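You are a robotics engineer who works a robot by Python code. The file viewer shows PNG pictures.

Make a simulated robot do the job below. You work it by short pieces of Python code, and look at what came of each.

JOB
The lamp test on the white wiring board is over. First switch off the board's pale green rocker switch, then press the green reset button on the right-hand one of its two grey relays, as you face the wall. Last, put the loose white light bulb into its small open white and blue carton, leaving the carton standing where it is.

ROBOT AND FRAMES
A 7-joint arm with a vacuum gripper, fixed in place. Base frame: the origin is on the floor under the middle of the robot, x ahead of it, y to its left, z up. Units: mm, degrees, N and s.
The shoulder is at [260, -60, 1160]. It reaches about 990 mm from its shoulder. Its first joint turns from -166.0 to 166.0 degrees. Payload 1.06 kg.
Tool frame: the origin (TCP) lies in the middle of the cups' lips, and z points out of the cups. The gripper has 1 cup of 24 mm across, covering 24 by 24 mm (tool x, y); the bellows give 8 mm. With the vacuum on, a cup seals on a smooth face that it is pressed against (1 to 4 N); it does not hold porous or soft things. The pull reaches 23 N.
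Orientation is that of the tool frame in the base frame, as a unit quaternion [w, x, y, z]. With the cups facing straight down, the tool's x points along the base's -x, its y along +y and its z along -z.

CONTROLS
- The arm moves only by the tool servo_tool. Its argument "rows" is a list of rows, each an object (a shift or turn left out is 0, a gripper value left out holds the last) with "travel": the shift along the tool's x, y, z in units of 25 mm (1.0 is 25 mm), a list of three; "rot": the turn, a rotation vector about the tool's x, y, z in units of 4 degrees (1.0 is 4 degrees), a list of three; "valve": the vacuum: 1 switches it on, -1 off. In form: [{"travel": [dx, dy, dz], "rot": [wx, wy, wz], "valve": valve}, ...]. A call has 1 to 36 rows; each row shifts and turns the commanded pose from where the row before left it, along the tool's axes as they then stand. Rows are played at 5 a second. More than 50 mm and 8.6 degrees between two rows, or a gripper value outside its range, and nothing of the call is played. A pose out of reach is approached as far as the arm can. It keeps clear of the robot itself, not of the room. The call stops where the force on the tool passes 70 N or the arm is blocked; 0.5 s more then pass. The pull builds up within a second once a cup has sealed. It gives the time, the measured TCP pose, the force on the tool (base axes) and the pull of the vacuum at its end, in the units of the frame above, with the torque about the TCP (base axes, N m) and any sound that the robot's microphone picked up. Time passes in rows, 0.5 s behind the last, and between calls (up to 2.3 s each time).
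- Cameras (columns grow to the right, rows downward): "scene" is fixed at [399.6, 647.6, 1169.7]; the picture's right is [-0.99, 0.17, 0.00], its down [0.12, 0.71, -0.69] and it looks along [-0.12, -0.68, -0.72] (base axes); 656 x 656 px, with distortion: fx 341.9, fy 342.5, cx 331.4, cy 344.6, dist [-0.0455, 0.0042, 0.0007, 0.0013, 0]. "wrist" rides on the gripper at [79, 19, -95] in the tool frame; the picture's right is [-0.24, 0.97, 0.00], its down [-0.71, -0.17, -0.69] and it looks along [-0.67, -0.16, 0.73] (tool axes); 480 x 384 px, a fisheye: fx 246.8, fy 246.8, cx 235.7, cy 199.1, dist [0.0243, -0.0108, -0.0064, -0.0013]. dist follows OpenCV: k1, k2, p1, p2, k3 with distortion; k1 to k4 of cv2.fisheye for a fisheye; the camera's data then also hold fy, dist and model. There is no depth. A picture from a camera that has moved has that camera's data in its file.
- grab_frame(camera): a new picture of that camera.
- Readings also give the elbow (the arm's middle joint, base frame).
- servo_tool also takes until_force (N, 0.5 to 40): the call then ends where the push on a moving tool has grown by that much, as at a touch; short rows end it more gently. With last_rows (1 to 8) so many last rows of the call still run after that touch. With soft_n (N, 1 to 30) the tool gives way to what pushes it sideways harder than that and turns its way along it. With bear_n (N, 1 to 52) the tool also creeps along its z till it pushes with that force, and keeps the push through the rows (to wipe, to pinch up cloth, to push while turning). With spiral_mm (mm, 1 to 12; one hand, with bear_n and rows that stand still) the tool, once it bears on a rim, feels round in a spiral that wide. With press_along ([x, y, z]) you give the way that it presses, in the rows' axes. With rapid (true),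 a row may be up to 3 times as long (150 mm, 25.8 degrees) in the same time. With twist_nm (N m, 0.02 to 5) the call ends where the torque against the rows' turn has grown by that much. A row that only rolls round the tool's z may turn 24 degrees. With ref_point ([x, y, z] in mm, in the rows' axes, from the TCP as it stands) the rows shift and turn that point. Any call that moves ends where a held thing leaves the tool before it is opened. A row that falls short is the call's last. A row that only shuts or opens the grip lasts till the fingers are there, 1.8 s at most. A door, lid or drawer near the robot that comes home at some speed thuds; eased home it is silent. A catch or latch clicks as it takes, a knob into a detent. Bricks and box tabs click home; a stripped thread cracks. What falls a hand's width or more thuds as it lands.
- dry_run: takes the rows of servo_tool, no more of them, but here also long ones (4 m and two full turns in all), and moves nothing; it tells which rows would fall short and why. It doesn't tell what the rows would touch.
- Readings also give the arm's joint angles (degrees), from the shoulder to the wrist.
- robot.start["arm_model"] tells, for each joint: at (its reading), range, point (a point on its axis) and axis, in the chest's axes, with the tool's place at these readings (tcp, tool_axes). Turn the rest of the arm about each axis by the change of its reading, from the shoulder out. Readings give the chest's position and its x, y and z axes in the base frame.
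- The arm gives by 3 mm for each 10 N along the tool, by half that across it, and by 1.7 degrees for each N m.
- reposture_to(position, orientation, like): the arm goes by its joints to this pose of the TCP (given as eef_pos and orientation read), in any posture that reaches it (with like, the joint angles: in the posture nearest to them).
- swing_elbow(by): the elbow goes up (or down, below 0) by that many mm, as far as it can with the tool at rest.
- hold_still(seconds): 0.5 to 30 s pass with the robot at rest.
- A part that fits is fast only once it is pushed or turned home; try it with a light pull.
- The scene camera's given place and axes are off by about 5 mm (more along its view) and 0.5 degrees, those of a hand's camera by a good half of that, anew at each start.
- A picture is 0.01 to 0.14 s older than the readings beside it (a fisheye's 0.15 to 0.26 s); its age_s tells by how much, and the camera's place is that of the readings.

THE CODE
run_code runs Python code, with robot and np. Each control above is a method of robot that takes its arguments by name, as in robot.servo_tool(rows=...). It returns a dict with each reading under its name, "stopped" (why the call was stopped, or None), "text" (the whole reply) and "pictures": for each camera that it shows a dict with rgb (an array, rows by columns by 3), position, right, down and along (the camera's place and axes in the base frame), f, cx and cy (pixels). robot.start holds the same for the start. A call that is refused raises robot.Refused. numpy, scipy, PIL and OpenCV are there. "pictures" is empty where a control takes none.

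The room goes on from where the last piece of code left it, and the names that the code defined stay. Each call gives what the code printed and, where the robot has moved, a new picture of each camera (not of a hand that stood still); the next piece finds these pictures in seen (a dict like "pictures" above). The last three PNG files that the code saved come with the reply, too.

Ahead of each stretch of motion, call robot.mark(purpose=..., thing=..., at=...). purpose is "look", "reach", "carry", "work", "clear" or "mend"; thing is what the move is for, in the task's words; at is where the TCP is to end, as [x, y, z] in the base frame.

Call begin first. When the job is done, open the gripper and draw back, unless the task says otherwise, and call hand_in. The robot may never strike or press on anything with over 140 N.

Request:
begin()

```text
The code runs in /workdir/runs/start0.
time_s: 0.0
eef_pos: [260.6, 441.8, 955.7]
orientation: [-0.001, 0.0, 1.0, 0.0]
wrist_force: [0.4, -0.5, -0.6]
moment: [-0.01, 0.0, -0.07]
pull: 0.1
joint angles: [-93.4, 37.9, 5.7, 114.9, -7.7, 27.5, 104.7]
elbow: [239.5, 222.6, 1461.5]
chest position: [261.7, 0.8, 1158.9]
chest axes: [[1.0, -0.0002, -0.0007], [0.0002, 1.0, -0.0008], [0.0007, 0.0008, 1.0]]
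at 0 s; pictures: scene, wrist
```

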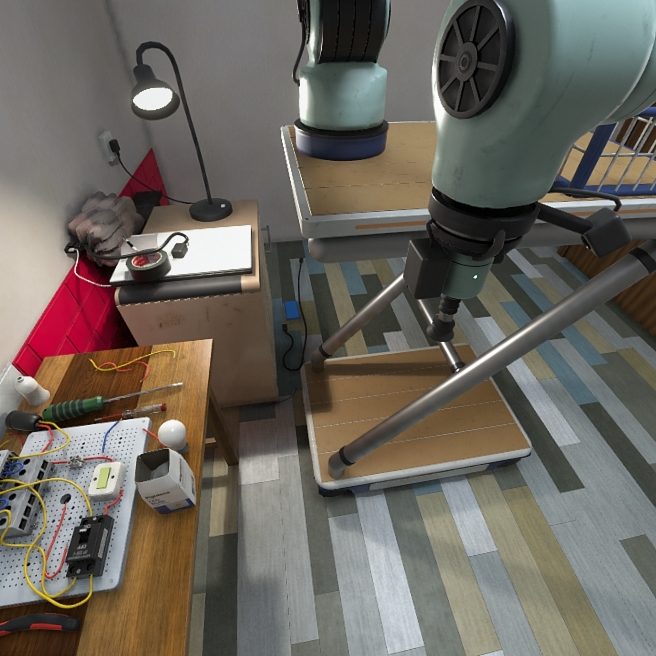

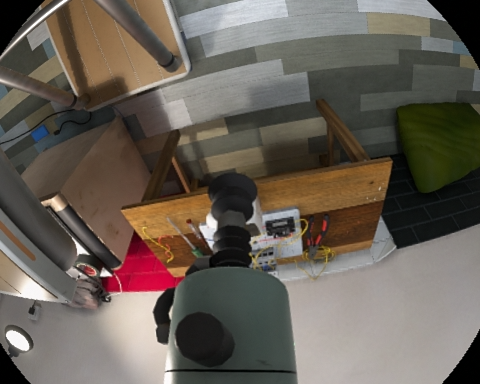

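```python
import cv2, json
from PIL import Image
s=robot.start
print(s.keys())
for k,v in s.items():
    if k not in('pictures',): print(k,v)
for c,p in s['pictures'].items():
    print(c,{k:v for k,v in p.items() if k!='rgb'})
def crop(p,x0,y0,x1,y1,sc,name):
    im=Image.fromarray(p['rgb'][y0:y1,x0:x1]).resize(((x1-x0)*sc,(y1-y0)*sc),Image.BICUBIC); im.save(name)
S0=s['pictures']['scene'];W0=s['pictures']['wrist']
crop(S0,0,380,230,640,4,'a.png')
crop(W0,160,170,340,300,6,'b.png')
```

```text
dict_keys(['stopped', 'text', 'time_s', 'eef_pos', 'orientation', 'wrist_force', 'moment', 'pull', 'joint angles', 'elbow', 'chest position', 'chest axes', 'pictures', 'arm_model'])
stopped None
text time_s: 0.0
eef_pos: [260.6, 441.8, 955.7]
orientation: [-0.001, 0.0, 1.0, 0.0]
wrist_force: [0.4, -0.5, -0.6]
moment: [-0.01, 0.0, -0.07]
pull: 0.1
joint angles: [-93.4, 37.9, 5.7, 114.9, -7.7, 27.5, 104.7]
elbow: [239.5, 222.6, 1461.5]
chest position: [261.7, 0.8, 1158.9]
chest axes: [[1.0, -0.0002, -0.0007], [0.0002, 1.0, -0.0008], [0.0007, 0.0008, 1.0]]
time_s 0.0
eef_pos [260.6, 441.8, 955.7]
orientation [-0.001, 0.0, 1.0, 0.0]
wrist_force [0.4, -0.5, -0.6]
moment [-0.01, 0.0, -0.07]
pull 0.1
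joint angles [-93.4, 37.9, 5.7, 114.9, -7.7, 27.5, 104.7]
elbow [239.5, 222.6, 1461.5]
chest position [261.7, 0.8, 1158.9]
chest axes [[1.0, -0.0002, -0.0007], [0.0002, 1.0, -0.0008], [0.0007, 0.0008, 1.0]]
arm_model {'at': [-93.39, 37.94, 5.65, 114.92, -7.73, 27.45, 104.75], 'range': [[-164.0, 164.0], [-84.0, 118.0], [-147.0, 147.0], [2.0, 147.0], [-164.0, 164.0], [-115.0, 115.0], [-172.0, 172.0]], 'point': [[-0.7, -60.8, -149.5], [-0.8, -60.9, 0.5], [-5.4, 15.2, 98.3], [-21.8, 223.4, 302.5], [-39.0, 310.8, 216.6], [-1.9, 439.6, -4.4], [-1.7, 439.7, -74.4]], 'axis': [[0.0007, 0.0008, -1.0], [-0.9983, -0.0591, -0.0007], [-0.0369, 0.6132, 0.7891], [-0.9888, -0.1364, 0.0598], [-0.1153, 0.4473, -0.8869], [-0.9672, -0.2541, -0.0024], [0.002, 0.0016, -1.0]], 'slides': [False, False, False, False, False, False, False], 'tcp': [-1.5, 439.9, -202.4], 'tool_axes': [[-1.0, 0.0005, -0.002], [0.0005, 1.0, 0.0016], [0.002, 0.0016, -1.0]]}
scene {'position': array([ 399.6,  647.6, 1169.7]), 'right': array([-0.9857,  0.1687,  0.    ]), 'down': array([ 0.122 ,  0.7126, -0.6909]), 'along': array([-0.1166, -0.681 , -0.723 ]), 'f': 341.9, 'cx': 331.4, 'cy': 344.6, 'fy': 342.5, 'dist': array([-0.0455,  0.0042,  0.0007,  0.0013,  0.    ]), 'model': 'radial', 'age_s': 0.028}
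wrist {'position': array([ 180.7,  459.4, 1050.6]), 'right': array([2.366e-01, 9.716e-01, 7.000e-04]), 'down': array([ 0.707 , -0.1727,  0.6858]), 'along': array([ 0.6664, -0.1618, -0.7278]), 'f': 246.8, 'cx': 235.7, 'cy': 199.1, 'fy': 246.8, 'dist': array([ 0.0243, -0.0108, -0.0064, -0.0013]), 'model': 'fisheye', 'age_s': 0.219}
at 0 s; pictures: a.png, b.png
```

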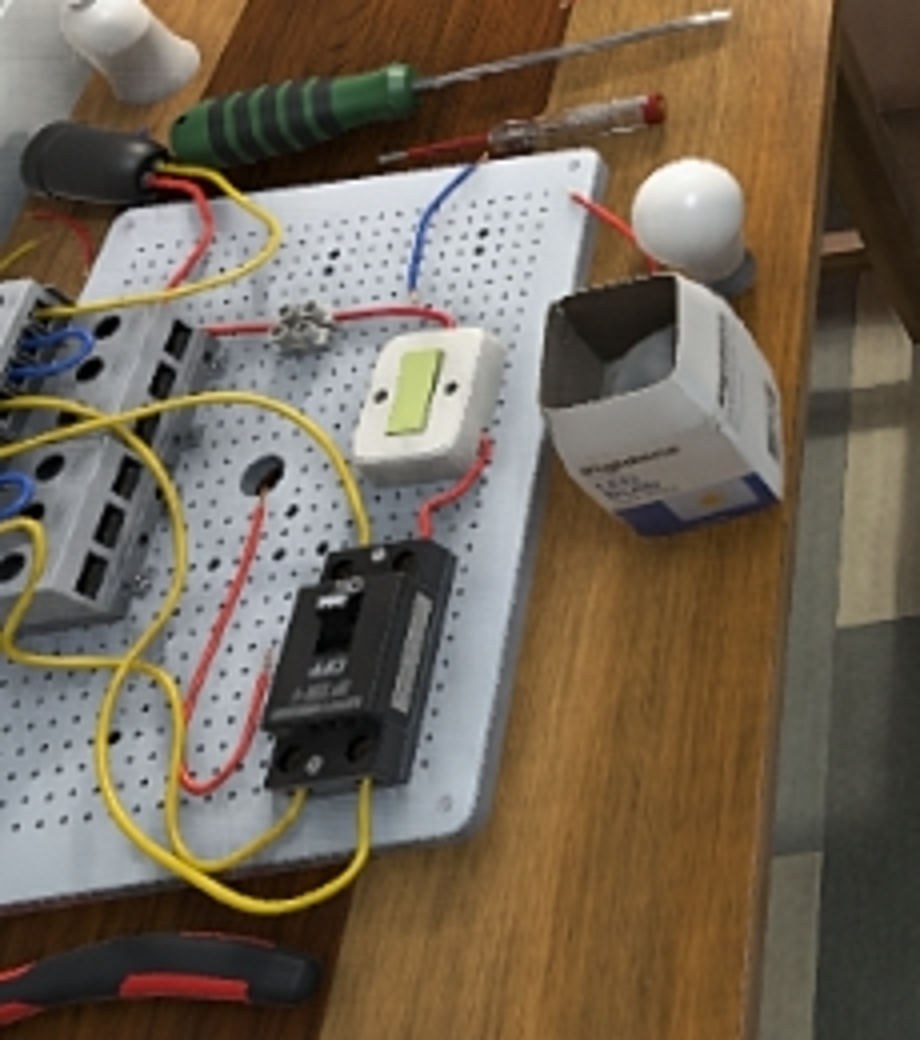

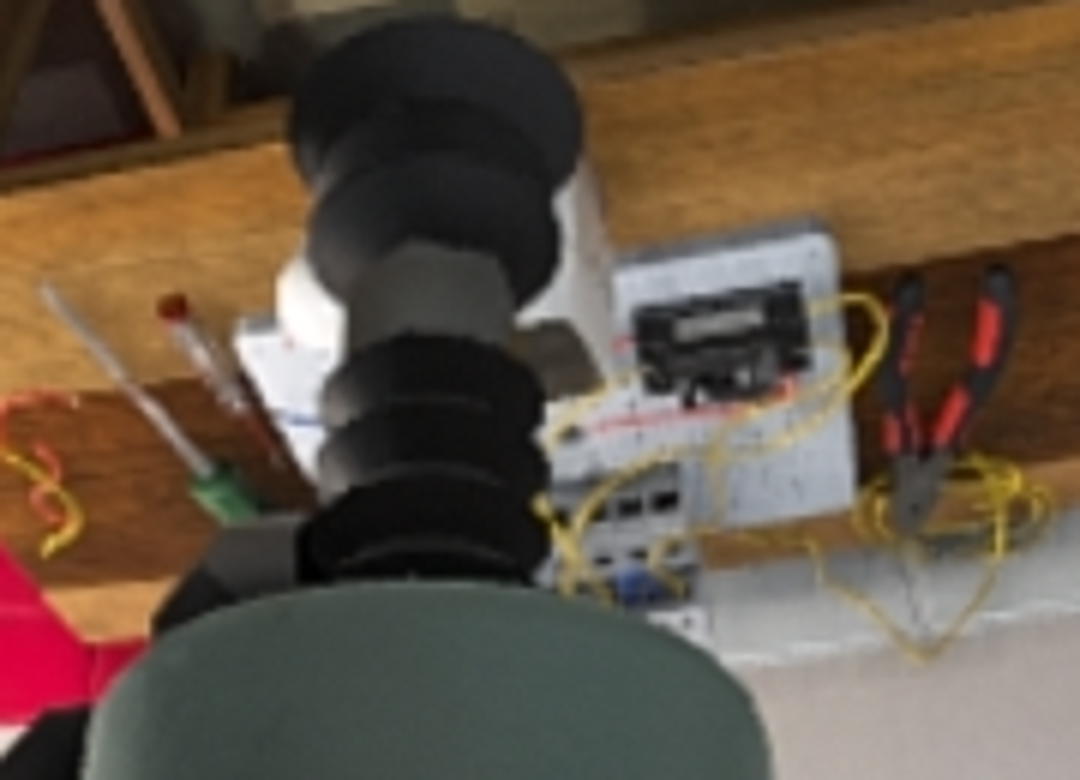

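```python
from scipy.spatial.transform import Rotation as R
from scipy.optimize import least_squares
def KD(p): return np.array([[p['f'],0,p['cx']],[0,p['fy'],p['cy']],[0,0,1.]]),np.array(p['dist'],float)
def RM(p):
    M=np.array([p['right'],p['down'],p['along']]).T
    u,_,v=np.linalg.svd(M); return u@v
def ray(p,uv):
    K,D=KD(p); a=np.array(uv,float).reshape(-1,1,2)
    if p['model']=='fisheye': n=cv2.fisheye.undistortPoints(a,K,D)
    else: n=cv2.undistortPoints(a,K,D)
    d=RM(p)@np.array([n[0,0,0],n[0,0,1],1]); return np.array(p['position'],float),d/np.linalg.norm(d)
def proj(p,X):
    K,D=KD(p); X=np.array(X,float).reshape(-1,3); c=(X-p['position'])@RM(p)
    if p['model']=='fisheye':
        r=np.hypot(c[:,0],c[:,1]); th=np.arctan2(r,c[:,2]); td=th*(1+D[0]*th**2+D[1]*th**4+D[2]*th**6+D[3]*th**8)
        k=td/np.maximum(r,1e-9); return np.stack([K[0,0]*c[:,0]*k+K[0,2],K[1,1]*c[:,1]*k+K[1,2]],1)
    x=c[:,0]/c[:,2];y=c[:,1]/c[:,2];r2=x*x+y*y;f=1+D[0]*r2+D[1]*r2**2+D[4]*r2**3
    xx=x*f+2*D[2]*x*y+D[3]*(r2+2*x*x); yy=y*f+D[2]*(r2+2*y*y)+2*D[3]*x*y
    return np.stack([K[0,0]*xx+K[0,2],K[1,1]*yy+K[1,2]],1)
def tri(*obs):
    A=np.zeros((3,3));b=np.zeros(3);rs=[ray(p,uv) for p,uv in obs]
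    for o,d in rs:
        M=np.eye(3)-np.outer(d,d);A+=M;b+=M@o
    X=np.linalg.solve(A,b)
    return X.round(1),[round(float(np.linalg.norm(np.cross(X-o,d))),1) for o,d in rs]
def onz(p,uv,z):
    o,d=ray(p,uv); return (o+d*(z-o[2])/d[2]).round(1)
def sc(x,y): return (x/4-.5,380+y/4-.5)
def wc(x,y): return (160+x/6-.5,170+y/6-.5)
print('sd tip',tri((S0,sc(728,15)),(W0,wc(45,288))))
print('tester',tri((S0,sc(655,108)),(W0,wc(172,305))))
print('board corner',tri((S0,sc(465,825)),(W0,wc(828,238))))
print('board corner2',tri((S0,sc(595,153)),(W0,wc(238,335))))
print('plier',tri((S0,sc(315,978)),(W0,wc(908,270))))
print('table corner',tri((S0,(212,340)),(W0,(122,208))))
crop(S0,100,400,220,530,8,'a.png')
crop(S0,0,350,120,480,8,'b.png')
crop(S0,0,430,130,560,8,'c.png')
```

```text
sd tip (array([655.3, 131.2, 558.3]), [1.5, 1.5])
tester (array([688.3, 186.6, 553.1]), [0.2, 0.2])
board corner (array([706. , 514.7, 564.8]), [0.3, 0.3])
board corner2 (array([712.9, 214.3, 558.1]), [0.0, 0.0])
plier (array([756.8, 555.1, 550.8]), [1.2, 1.2])
table corner (array([600.8, -13.1, 540.3]), [0.6, 0.6])
at 0 s; pictures: a.png, b.png, c.png
```

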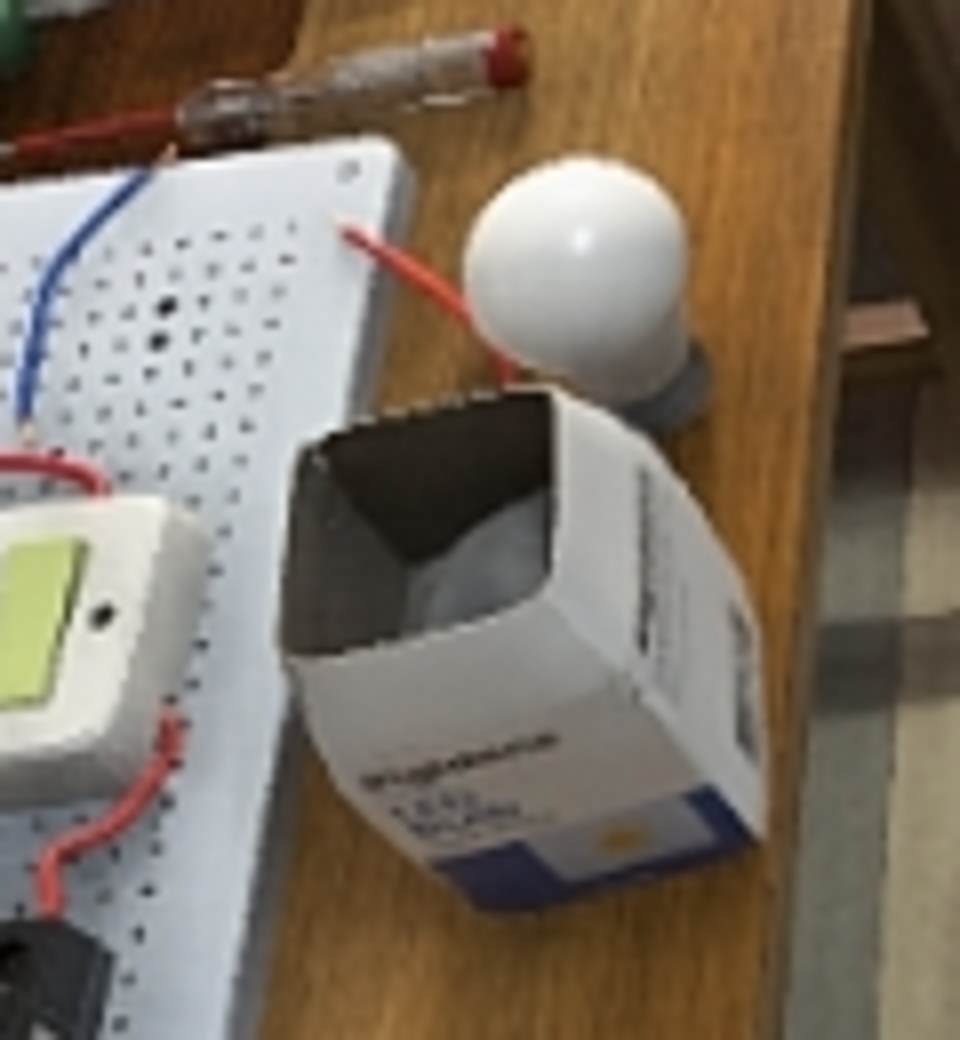

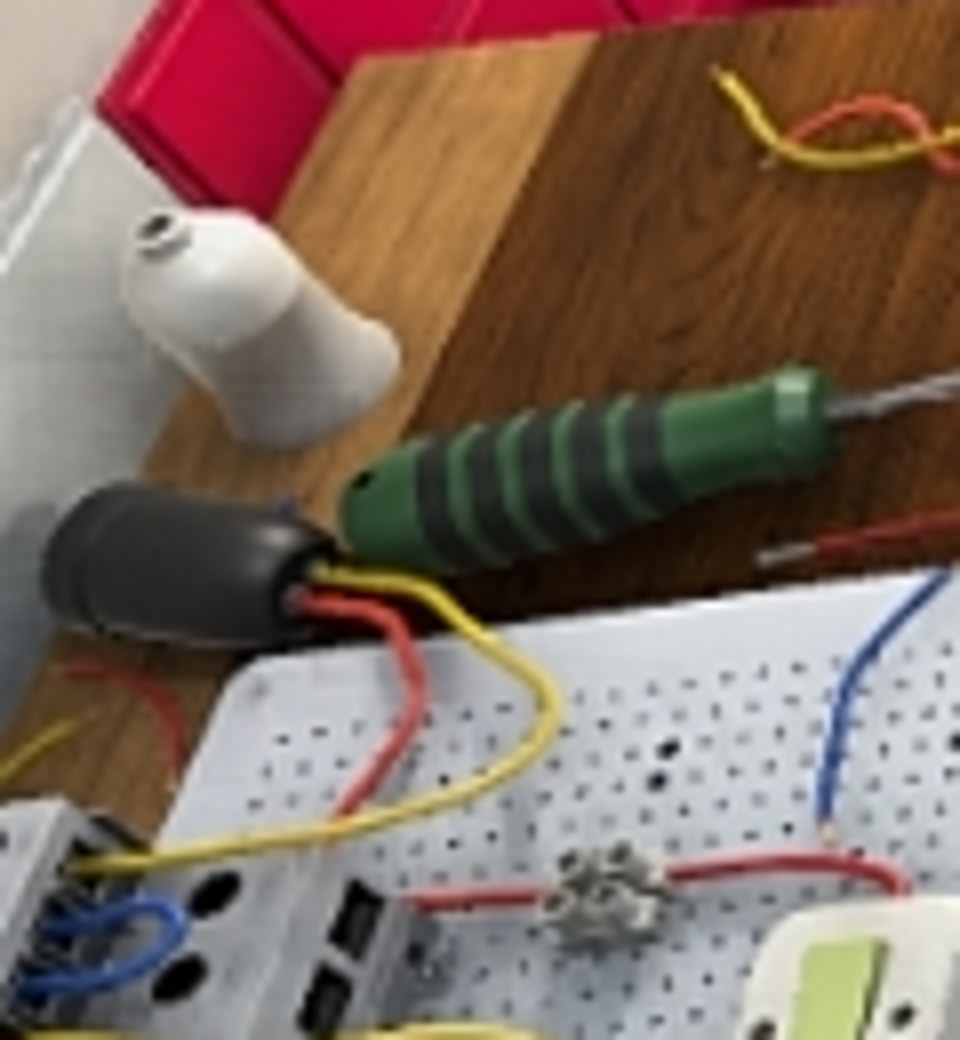

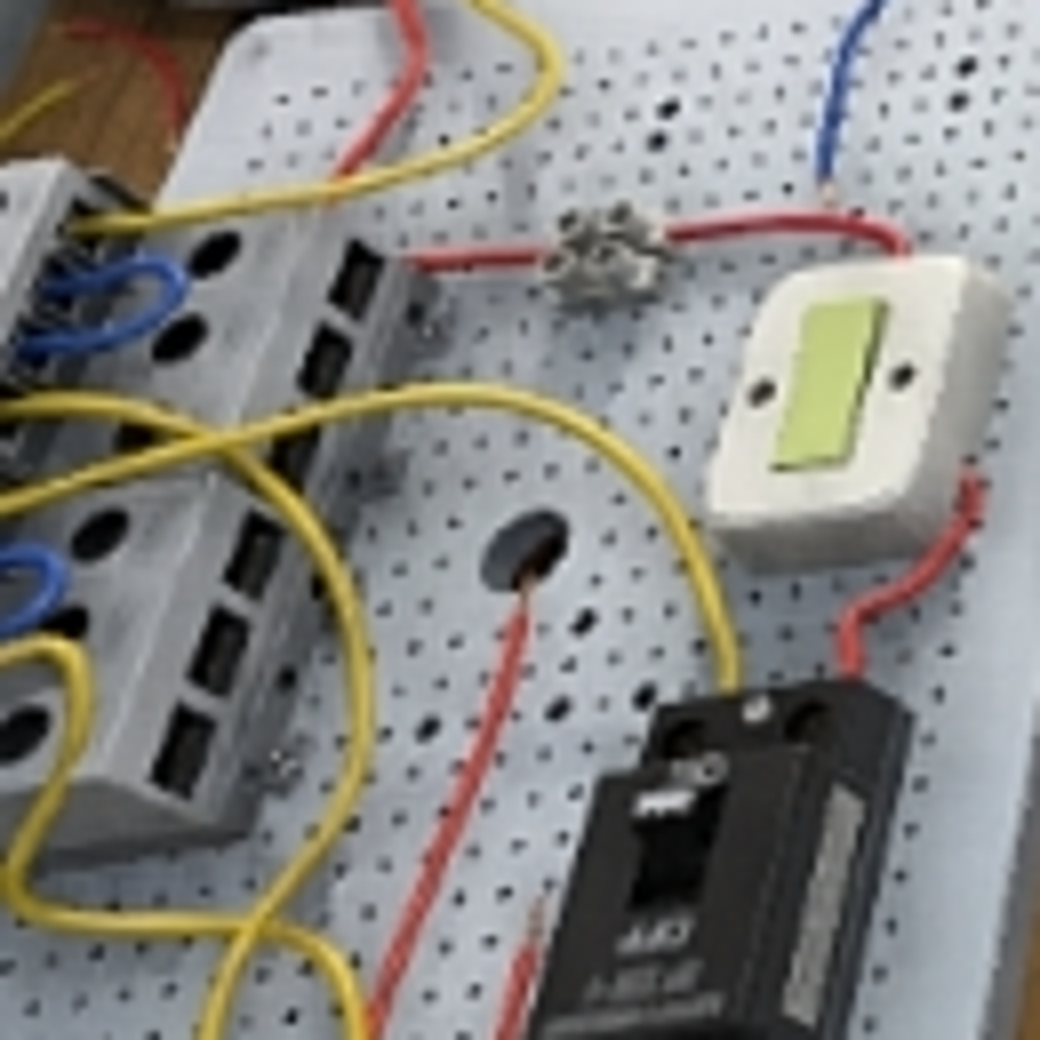

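```python
def c3(x,y): return (x/8-.5,430+y/8-.5)
def a3(x,y): return (100+x/8-.5,400+y/8-.5)
for z in (575,585,595):
    print(z,'rocker',[onz(S0,c3(*u),z) for u in [(810,303),(880,298),(848,460),(772,466)]])
print('sw base',onz(S0,c3(760,572),560),onz(S0,c3(1005,300),560))
print('relay base',onz(S0,c3(250,830),560),onz(S0,c3(430,280),560))
for z in (600,620,640): print('relay top',onz(S0,c3(60,160),z), onz(S0,c3(110,780),z))
print('carton base',[onz(S0,a3(*u),547) for u in [(485,910),(765,840),(760,620)]])
for z in (630,650,670): print('carton top',[onz(S0,a3(*u),z) for u in [(285,660),(550,590),(555,388),(300,445)]])
print('bulb base',onz(S0,a3(655,385),547))
for z in (590,610,630): print('bulb',onz(S0,a3(577,265),z))
print('wall', onz(S0,(45,357),547), onz(S0,(6,432),547))
def quat(Rm):
    q=R.from_matrix(Rm).as_quat(); return [q[3],q[0],q[1],q[2]]
def Rof(r):
    q=r['orientation']; return R.from_quat([q[1],q[2],q[3],q[0]]).as_matrix()
RD=np.diag([-1.,1,-1])
def rows_from(p0,R0,poses,valve=None):
    rows=[];p=np.array(p0,float);Rm=R0
    for P,Q in poses:
        t=Rm.T@(np.array(P)-p)/25; w=R.from_matrix(Rm.T@Q).as_rotvec(degrees=True)/4
        r={'travel':t.tolist(),'rot':w.tolist()}
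        if valve is not None: r['valve']=valve
        rows.append(r);p=np.array(P,float);Rm=Q
    return rows
cur=robot.start
for P in ([750,360,680],[750,360,585],[870,330,650],[870,330,630]):
    print(P,robot.dry_run(rows=rows_from(cur['eef_pos'],Rof(cur),[(P,RD)]))['text'])
```

```text
575 rocker [array([772.7, 321.6, 575. ]), array([756.6, 322.8, 575. ]), array([754.1, 360.8, 575. ]), array([770.8, 359.7, 575. ])]
585 rocker [array([766.4, 327.1, 585. ]), array([750.6, 328.3, 585. ]), array([748.1, 365.6, 585. ]), array([764.6, 364.5, 585. ])]
595 rocker [array([760.1, 332.6, 595. ]), array([744.6, 333.7, 595. ]), array([742.2, 370.4, 595. ]), array([758.3, 369.4, 595. ])]
sw base [776.2 376.6 560. ] [735.6 319.6 560. ]
relay base [870.9 416.9 560. ] [876.5 293.8 560. ]
relay top [945.7 273.1 600. ] [872.7 418.4 600. ]
relay top [926.5 286.3 620. ] [856.1 426.5 620. ]
relay top [907.4 299.4 640. ] [839.4 434.5 640. ]
carton base [array([661.8, 410. , 547. ]), array([602.1, 404. , 547. ]), array([607.7, 353. , 547. ])]
carton top [array([674.9, 386. , 630. ]), array([623.4, 379.2, 630. ]), array([628.9, 333.3, 630. ]), array([681.5, 338.4, 630. ])]
carton top [array([664.7, 395.7, 650. ]), array([615.1, 389.2, 650. ]), array([620.4, 345. , 650. ]), array([671. , 349.9, 650. ])]
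carton top [array([654.5, 405.4, 670. ]), array([606.8, 399.1, 670. ]), array([611.9, 356.6, 670. ]), array([660.6, 361.3, 670. ])]
bulb base [639.4 288.1 547. ]
bulb [645.3 278.1 590. ]
bulb [636.8 290.9 610. ]
bulb [628.3 303.6 630. ]
wall [1018.4  -18.9  547. ] [1017.9  194.9  547. ]
[750, 360, 680] every row is in reach
[750, 360, 585] every row is in reach
[870, 330, 650] every row is in reach
[870, 330, 630] every row is in reach
at 0 s; pictures: scene, wrist
```

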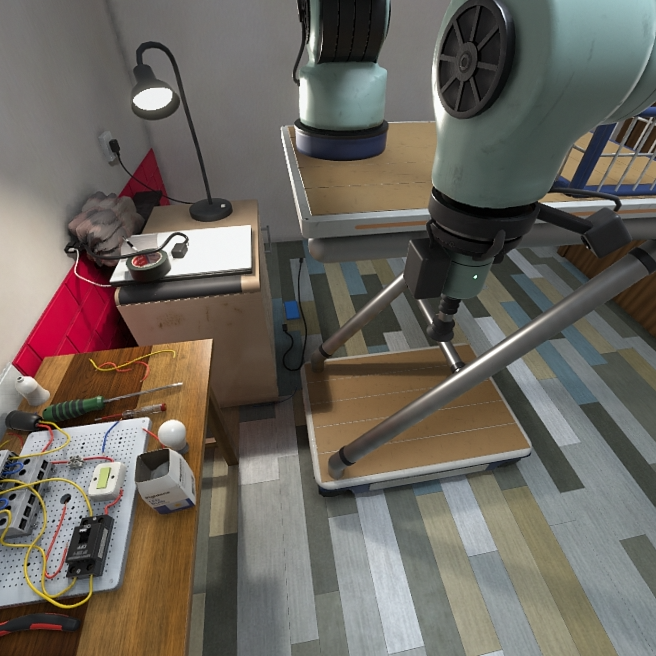

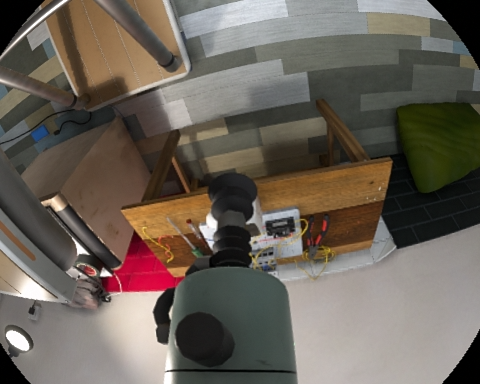

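```python
from scipy.spatial.transform import Slerp
from scipy.interpolate import CubicSpline
def yaw(a): return R.from_euler('z',a,degrees=True).as_matrix()@RD
def plan(cur,P,Q=None,via=None,step=38,rstep=7,nmin=3):
    p0=np.array(cur['eef_pos'],float);R0=Rof(cur);Q=R0 if Q is None else Q
    C=np.array([p0]+(list(via) if via is not None else [])+[P],float)   # bezier control points
    from math import comb
    t=np.linspace(0,1,400);k=len(C)-1
    B=sum(comb(k,i)*((1-t)**(k-i)*t**i)[:,None]*C[i] for i in range(k+1))
    L=np.r_[0,np.cumsum(np.linalg.norm(np.diff(B,axis=0),axis=1))]
    ang=np.degrees(R.from_matrix(R0.T@Q).magnitude())
    n=int(max(nmin,np.ceil(1.5*L[-1]/step),np.ceil(1.5*ang/rstep)))
    u=np.arange(1,n+1)/n;u=3*u**2-2*u**3
    sl=Slerp([0,1],R.from_matrix([R0,Q]))
    return [(np.array([np.interp(a*L[-1],L,B[:,j]) for j in range(3)]),sl(min(a,1)).as_matrix()) for a in u]
def mk(cur,poses,valve=None): return rows_from(cur['eef_pos'],Rof(cur),poses,valve)
def go(P,Q=None,via=None,step=38,valve=None,nmin=3,**kw):
    global cur
    rows=mk(cur,plan(cur,P,Q,via,step,nmin=nmin),valve)
    d=robot.dry_run(rows=rows)['text']
    if 'every row is in reach' not in d: print('DRY:',d); return None
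    cur=robot.servo_tool(rows=rows,**kw); print(cur['text']); return cur
for P in ([930,325,640],[950,325,630],[757,330,580],[638,289,630]):
    print(P,robot.dry_run(rows=mk(cur,[(P,yaw(-55))]))['text'])
print('platform corner',onz(S0,(303,222),950),onz(S0,(303,222),1000))
robot.mark(purpose='reach',thing='pale green rocker switch',at=[757,335,590])
go([660,370,775],yaw(-55),via=[[520,405,900]])
W1=robot.grab_frame(camera='wrist')['pictures']['wrist']
crop(W1,0,0,480,300,3,'a.png')
```

```text
[930, 325, 640] would fall short: row 1 (row 1: the arm is stretched; short by 49.0 mm and 4.0 degrees; no clear posture reaches the last pose from here)
[950, 325, 630] would fall short: row 1 (row 1: the arm is stretched; short by 77.0 mm and 5.0 degrees; no clear posture reaches the last pose from here)
[757, 330, 580] every row is in reach
[638, 289, 630] every row is in reach
platform corner [363.5 206.2 950. ] [ 371.7  306.7 1000. ]
time_s: 4.7
eef_pos: [659.4, 368.2, 778.8]
orientation: [0.0, 0.46, 0.888, 0.0]
wrist_force: [-0.4, 0.1, -0.6]
moment: [-0.02, 0.01, 0.01]
pull: 0.0
joint angles: [-54.7, 65.8, -1.3, 89.4, 2.4, 24.8, 106.8]
elbow: [486.7, 260.4, 1293.3]
joints allow a turn about the tool's z of: [100.0, -330.0]
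chest position: [262.2, 0.9, 1158.8]
chest axes: [[1.0, 0.0, -0.0011], [0.0, 1.0, -0.0008], [0.0011, 0.0008, 1.0]]
at 5 s; pictures: scene, wrist, a.png
```

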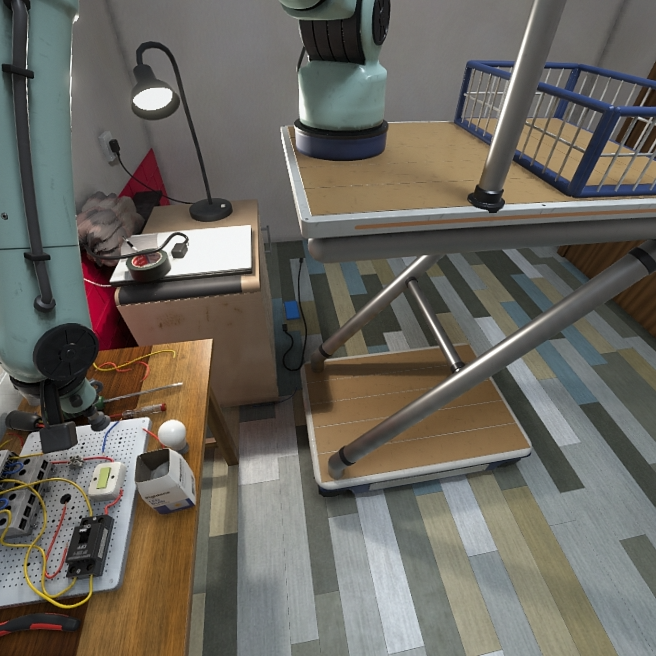

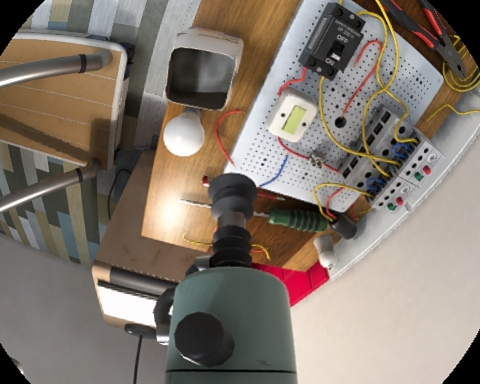

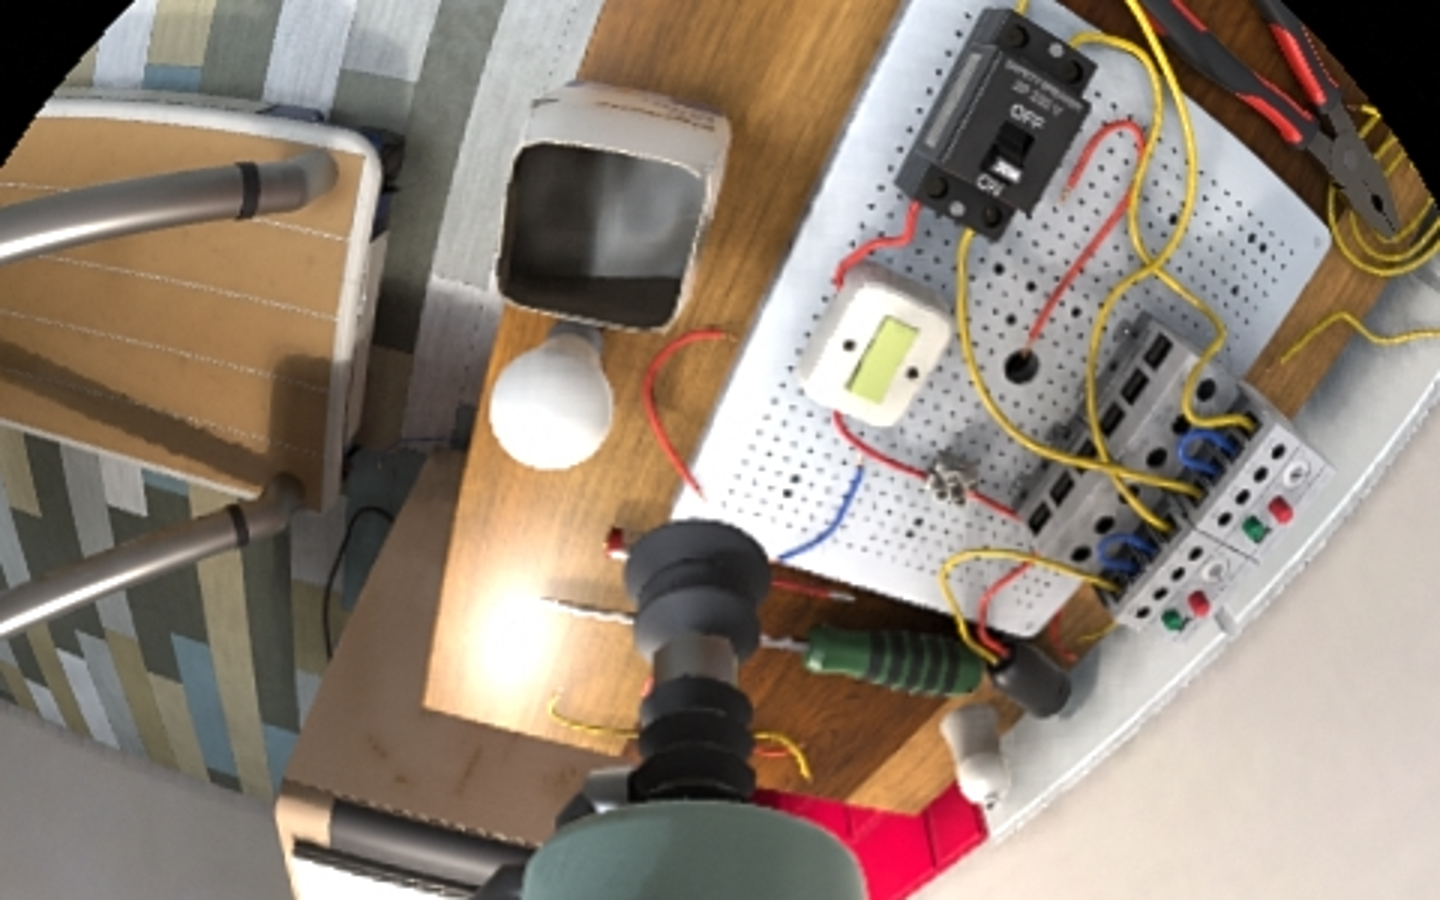

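```python
def avg(cam,n=6):
    ps=[robot.grab_frame(camera=cam) for _ in range(n)]
    p=dict(ps[-1]['pictures'][cam]); p['rgb']=np.mean([q['pictures'][cam]['rgb'].astype(float) for q in ps],0).round().astype(np.uint8)
    print(ps[-1]['text'][:200])
    return p
W1=avg('wrist');S1=avg('scene')
print({k:v for k,v in W1.items() if k!='rgb'})
crop(W1,255,75,335,155,12,'a.png')
crop(W1,355,120,455,230,10,'b.png')
crop(S1,75,450,135,510,16,'c.png')
```

```text
taken
taken
{'position': array([630.3, 444.7, 873. ]), 'right': array([9.293e-01, 3.694e-01, 2.000e-04]), 'down': array([ 0.2686, -0.6758,  0.6864]), 'along': array([ 0.2537, -0.6378, -0.7272]), 'f': 246.8, 'cx': 235.7, 'cy': 199.1, 'fy': 246.8, 'dist': array([ 0.0243, -0.0108, -0.0064, -0.0013]), 'model': 'fisheye', 'age_s': 0.218}
at 5 s; pictures: a.png, b.png, c.png
```

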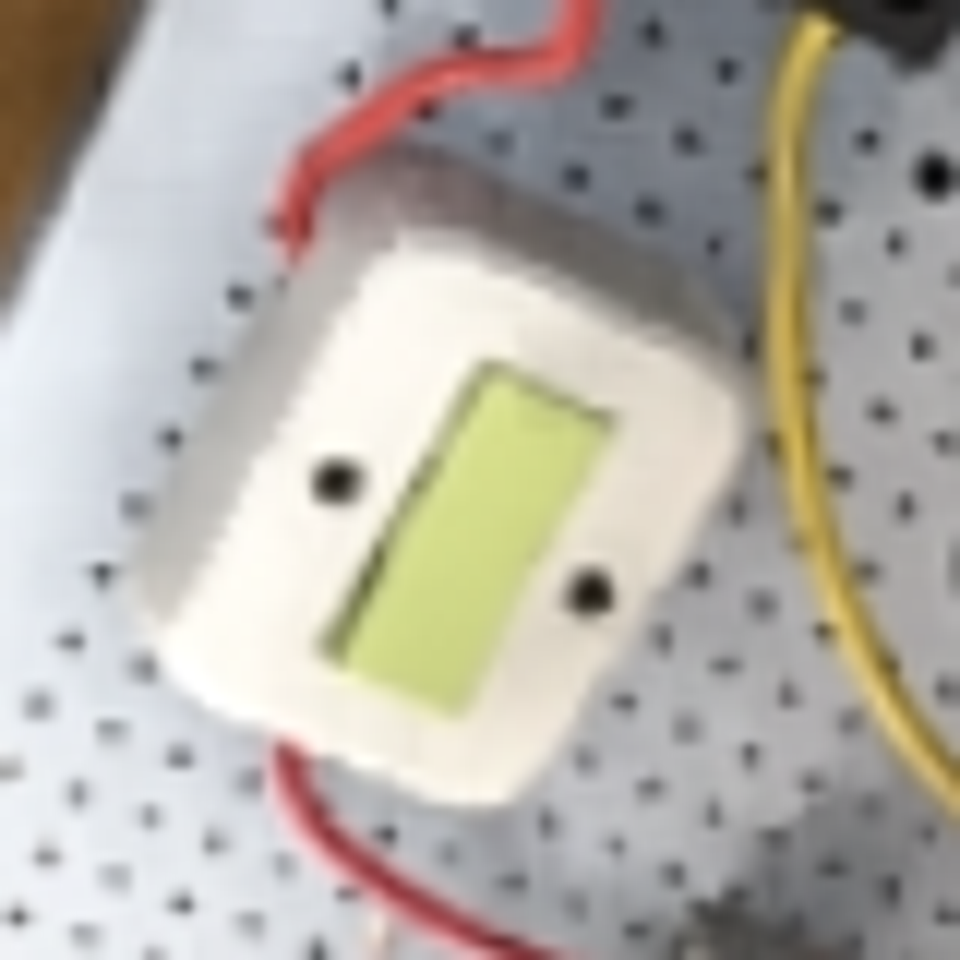

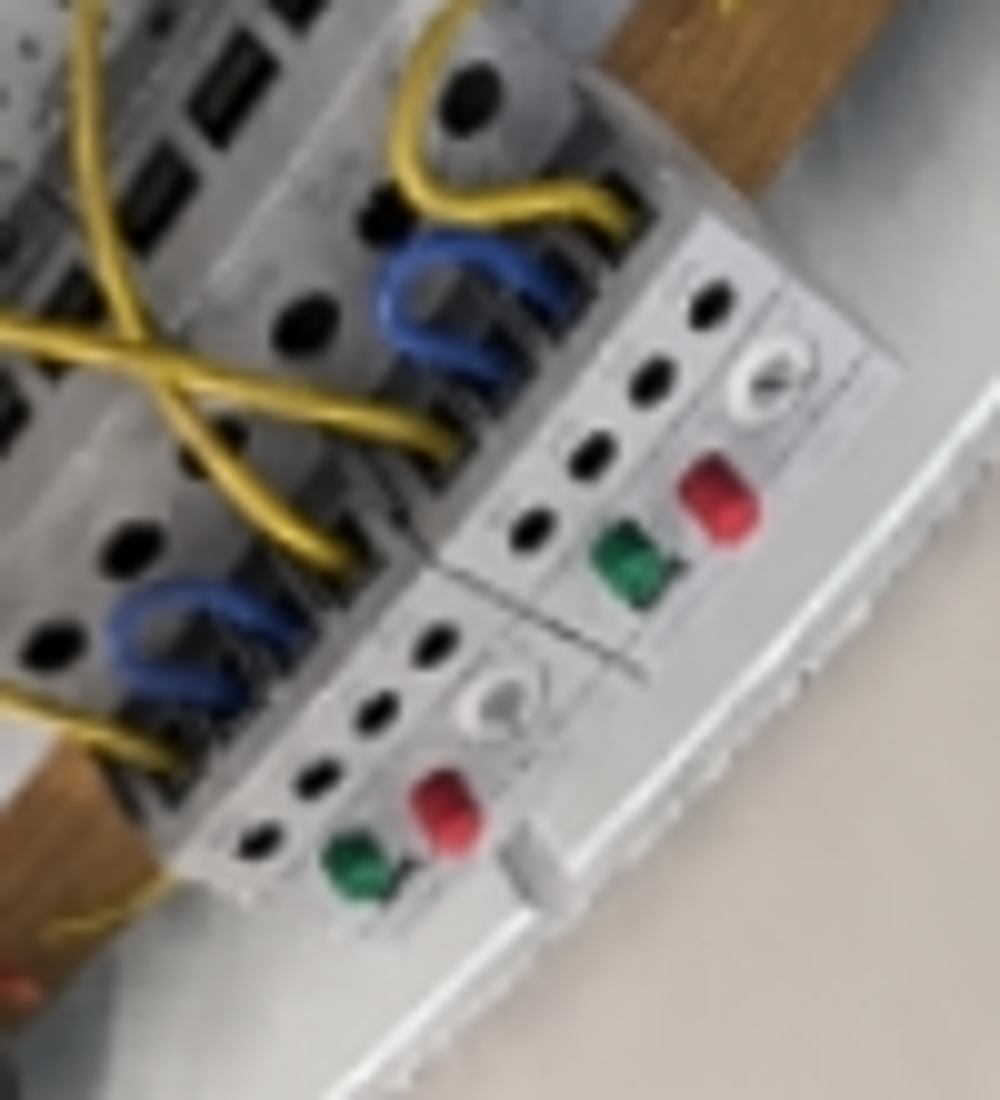

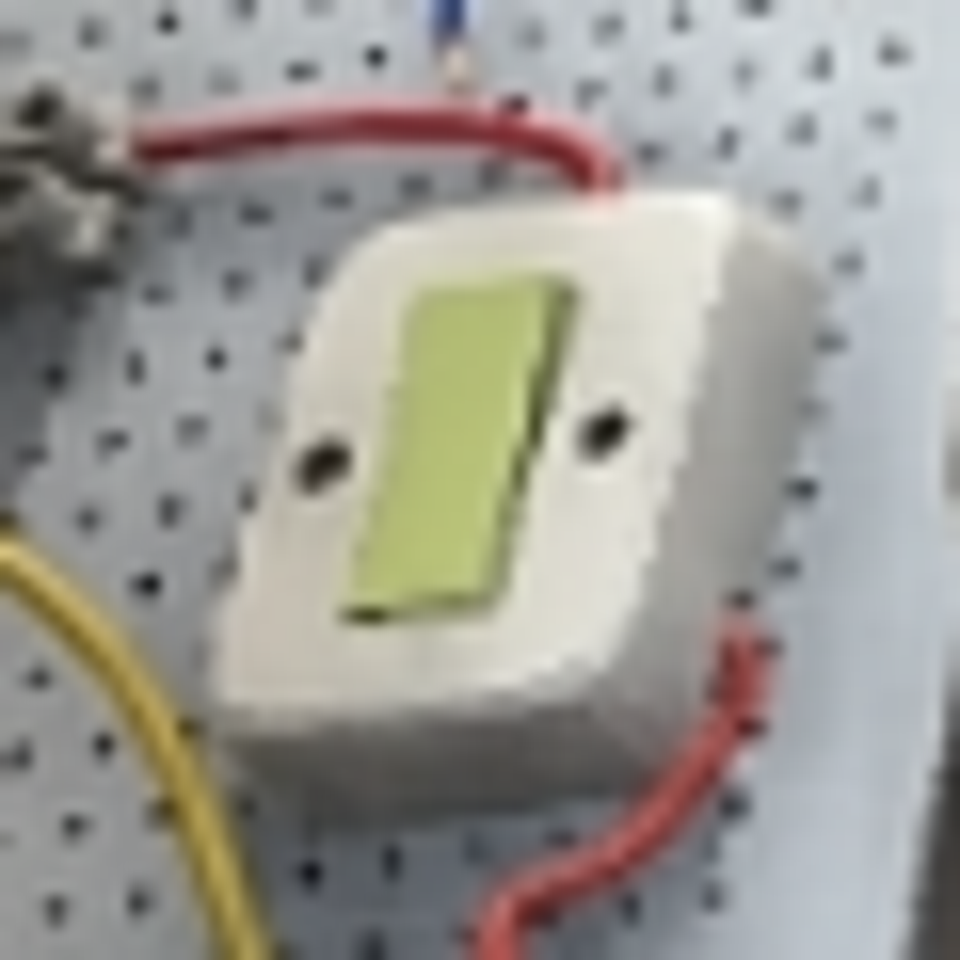

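```python
def cp(x0,y0,s): return lambda x,y:(x0+x/s-.5,y0+y/s-.5)
wa=cp(255,75,12);wb=cp(355,120,10);s1=cp(75,450,16);w3=cp(0,0,3)
for n,a,b in [('screw-x',(336,482),(604,432)),('screw+x',(590,592),(322,465)),('c1',(345,665),(545,280)),('c2',(458,716),(418,290)),('c3',(490,372),(485,595)),('c4',(610,422),(350,603))]:
    print(n,tri((W1,wa(*a)),(S1,s1(*b))))
print('hole',tri((W1,w3(1020,367)),(S0,c3(525,550))))
print('relay hole',tri((W1,wb(52,645)),(S0,c3(215,253))))
print('relay hole',tri((W1,wb(132,548)),(S0,c3(180,340))))
print('relay hole',tri((W1,wb(470,98)),(S0,c3(22,733))))
print('relay corner',tri((W1,wb(170,868)),(S0,c3(58,160))))
print('relay tophole',tri((W1,wb(258,843)),(S0,c3(0,200))))
for z in (630,640,650,660): print(z,onz(W1,wb(368,880),z),onz(W1,wb(455,828),z))
crop(W1,150,15,260,170,7,'a.png')
crop(S1,125,410,205,525,9,'b.png')
```

```text
screw-x (array([722.6, 361. , 614.2]), [2.2, 2.2])
screw+x (array([751.3, 360.8, 614.4]), [2.2, 2.2])
c1 (array([729.7, 346.3, 620.7]), [1.9, 1.9])
c2 (array([742. , 346.4, 622.1]), [1.9, 1.9])
c3 (array([731.9, 376.3, 611.6]), [2.2, 2.2])
c4 (array([743. , 377.7, 616.3]), [1.9, 1.9])
hole (array([810.7, 374.7, 584. ]), [3.0, 3.0])
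relay hole (array([895.2, 305.1, 600.4]), [2.1, 2.1])
relay hole (array([888.6, 329.2, 607.2]), [2.1, 2.1])
relay hole (array([874.7, 416.1, 620. ]), [2.4, 2.4])
relay corner (array([917.2, 293.5, 629.5]), [0.9, 0.9])
relay tophole (array([910.6, 312.2, 644.9]), [1.4, 1.4])
630 [955.1 306.9 630. ] [962.5 322.3 630. ]
640 [941.7 312.6 640. ] [948.8 327.3 640. ]
650 [928.4 318.3 650. ] [935.1 332.4 650. ]
660 [915.  323.9 660. ] [921.5 337.4 660. ]
at 5 s; pictures: a.png, b.png
```

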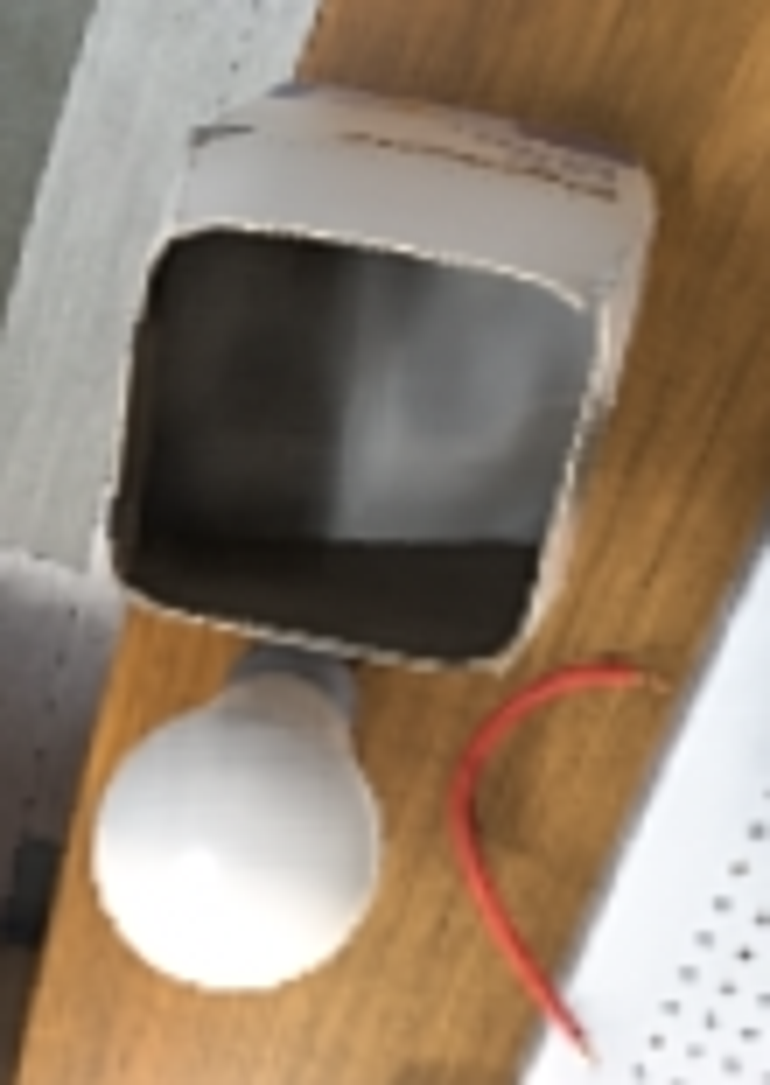

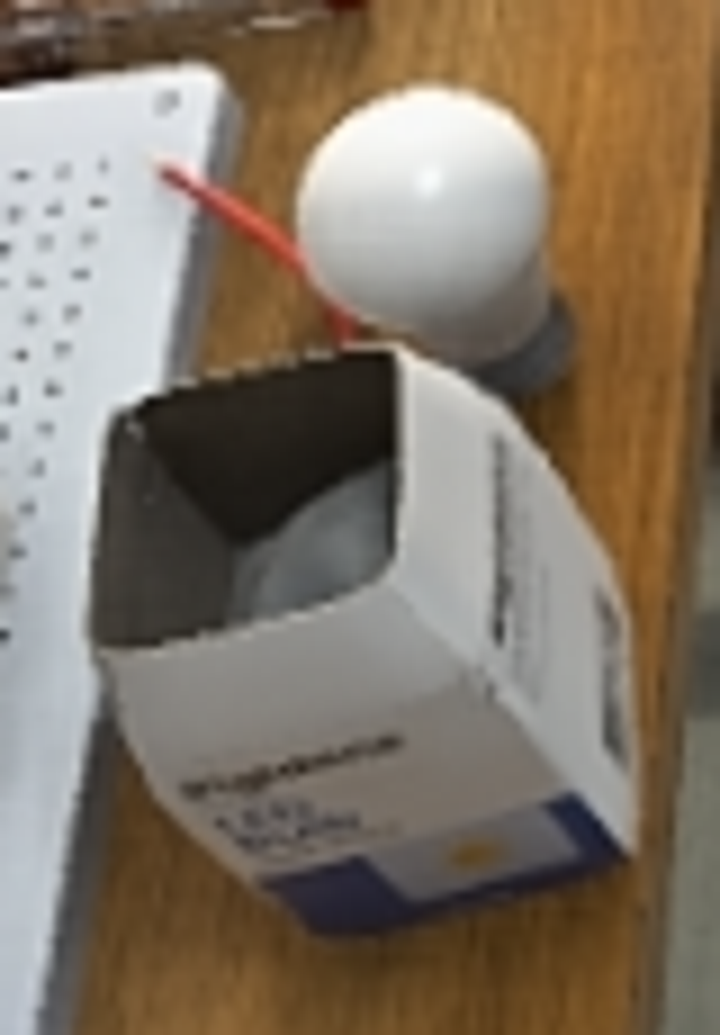

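```python
go([755,333,665],yaw(-55),via=[[735,340,745]])
W2=avg('wrist');S2=avg('scene')
crop(W2,0,0,480,300,3,'a.png')
```

```text
time_s: 6.5
eef_pos: [755.2, 333.3, 664.1]
orientation: [0.0, 0.464, 0.886, -0.002]
wrist_force: [-0.2, 0.1, -0.1]
moment: [0.0, 0.01, 0.01]
pull: 0.1
joint angles: [-43.6, 83.6, 1.9, 68.0, -4.1, 28.6, 102.7]
elbow: [560.5, 225.7, 1166.1]
joints allow a turn about the tool's z of: [90.0, -320.0]
chest position: [261.8, 0.8, 1158.8]
chest axes: [[1.0, -0.0001, -0.0012], [0.0001, 1.0, -0.0007], [0.0012, 0.0007, 1.0]]
taken
taken
at 6 s; pictures: scene, wrist, a.png
```

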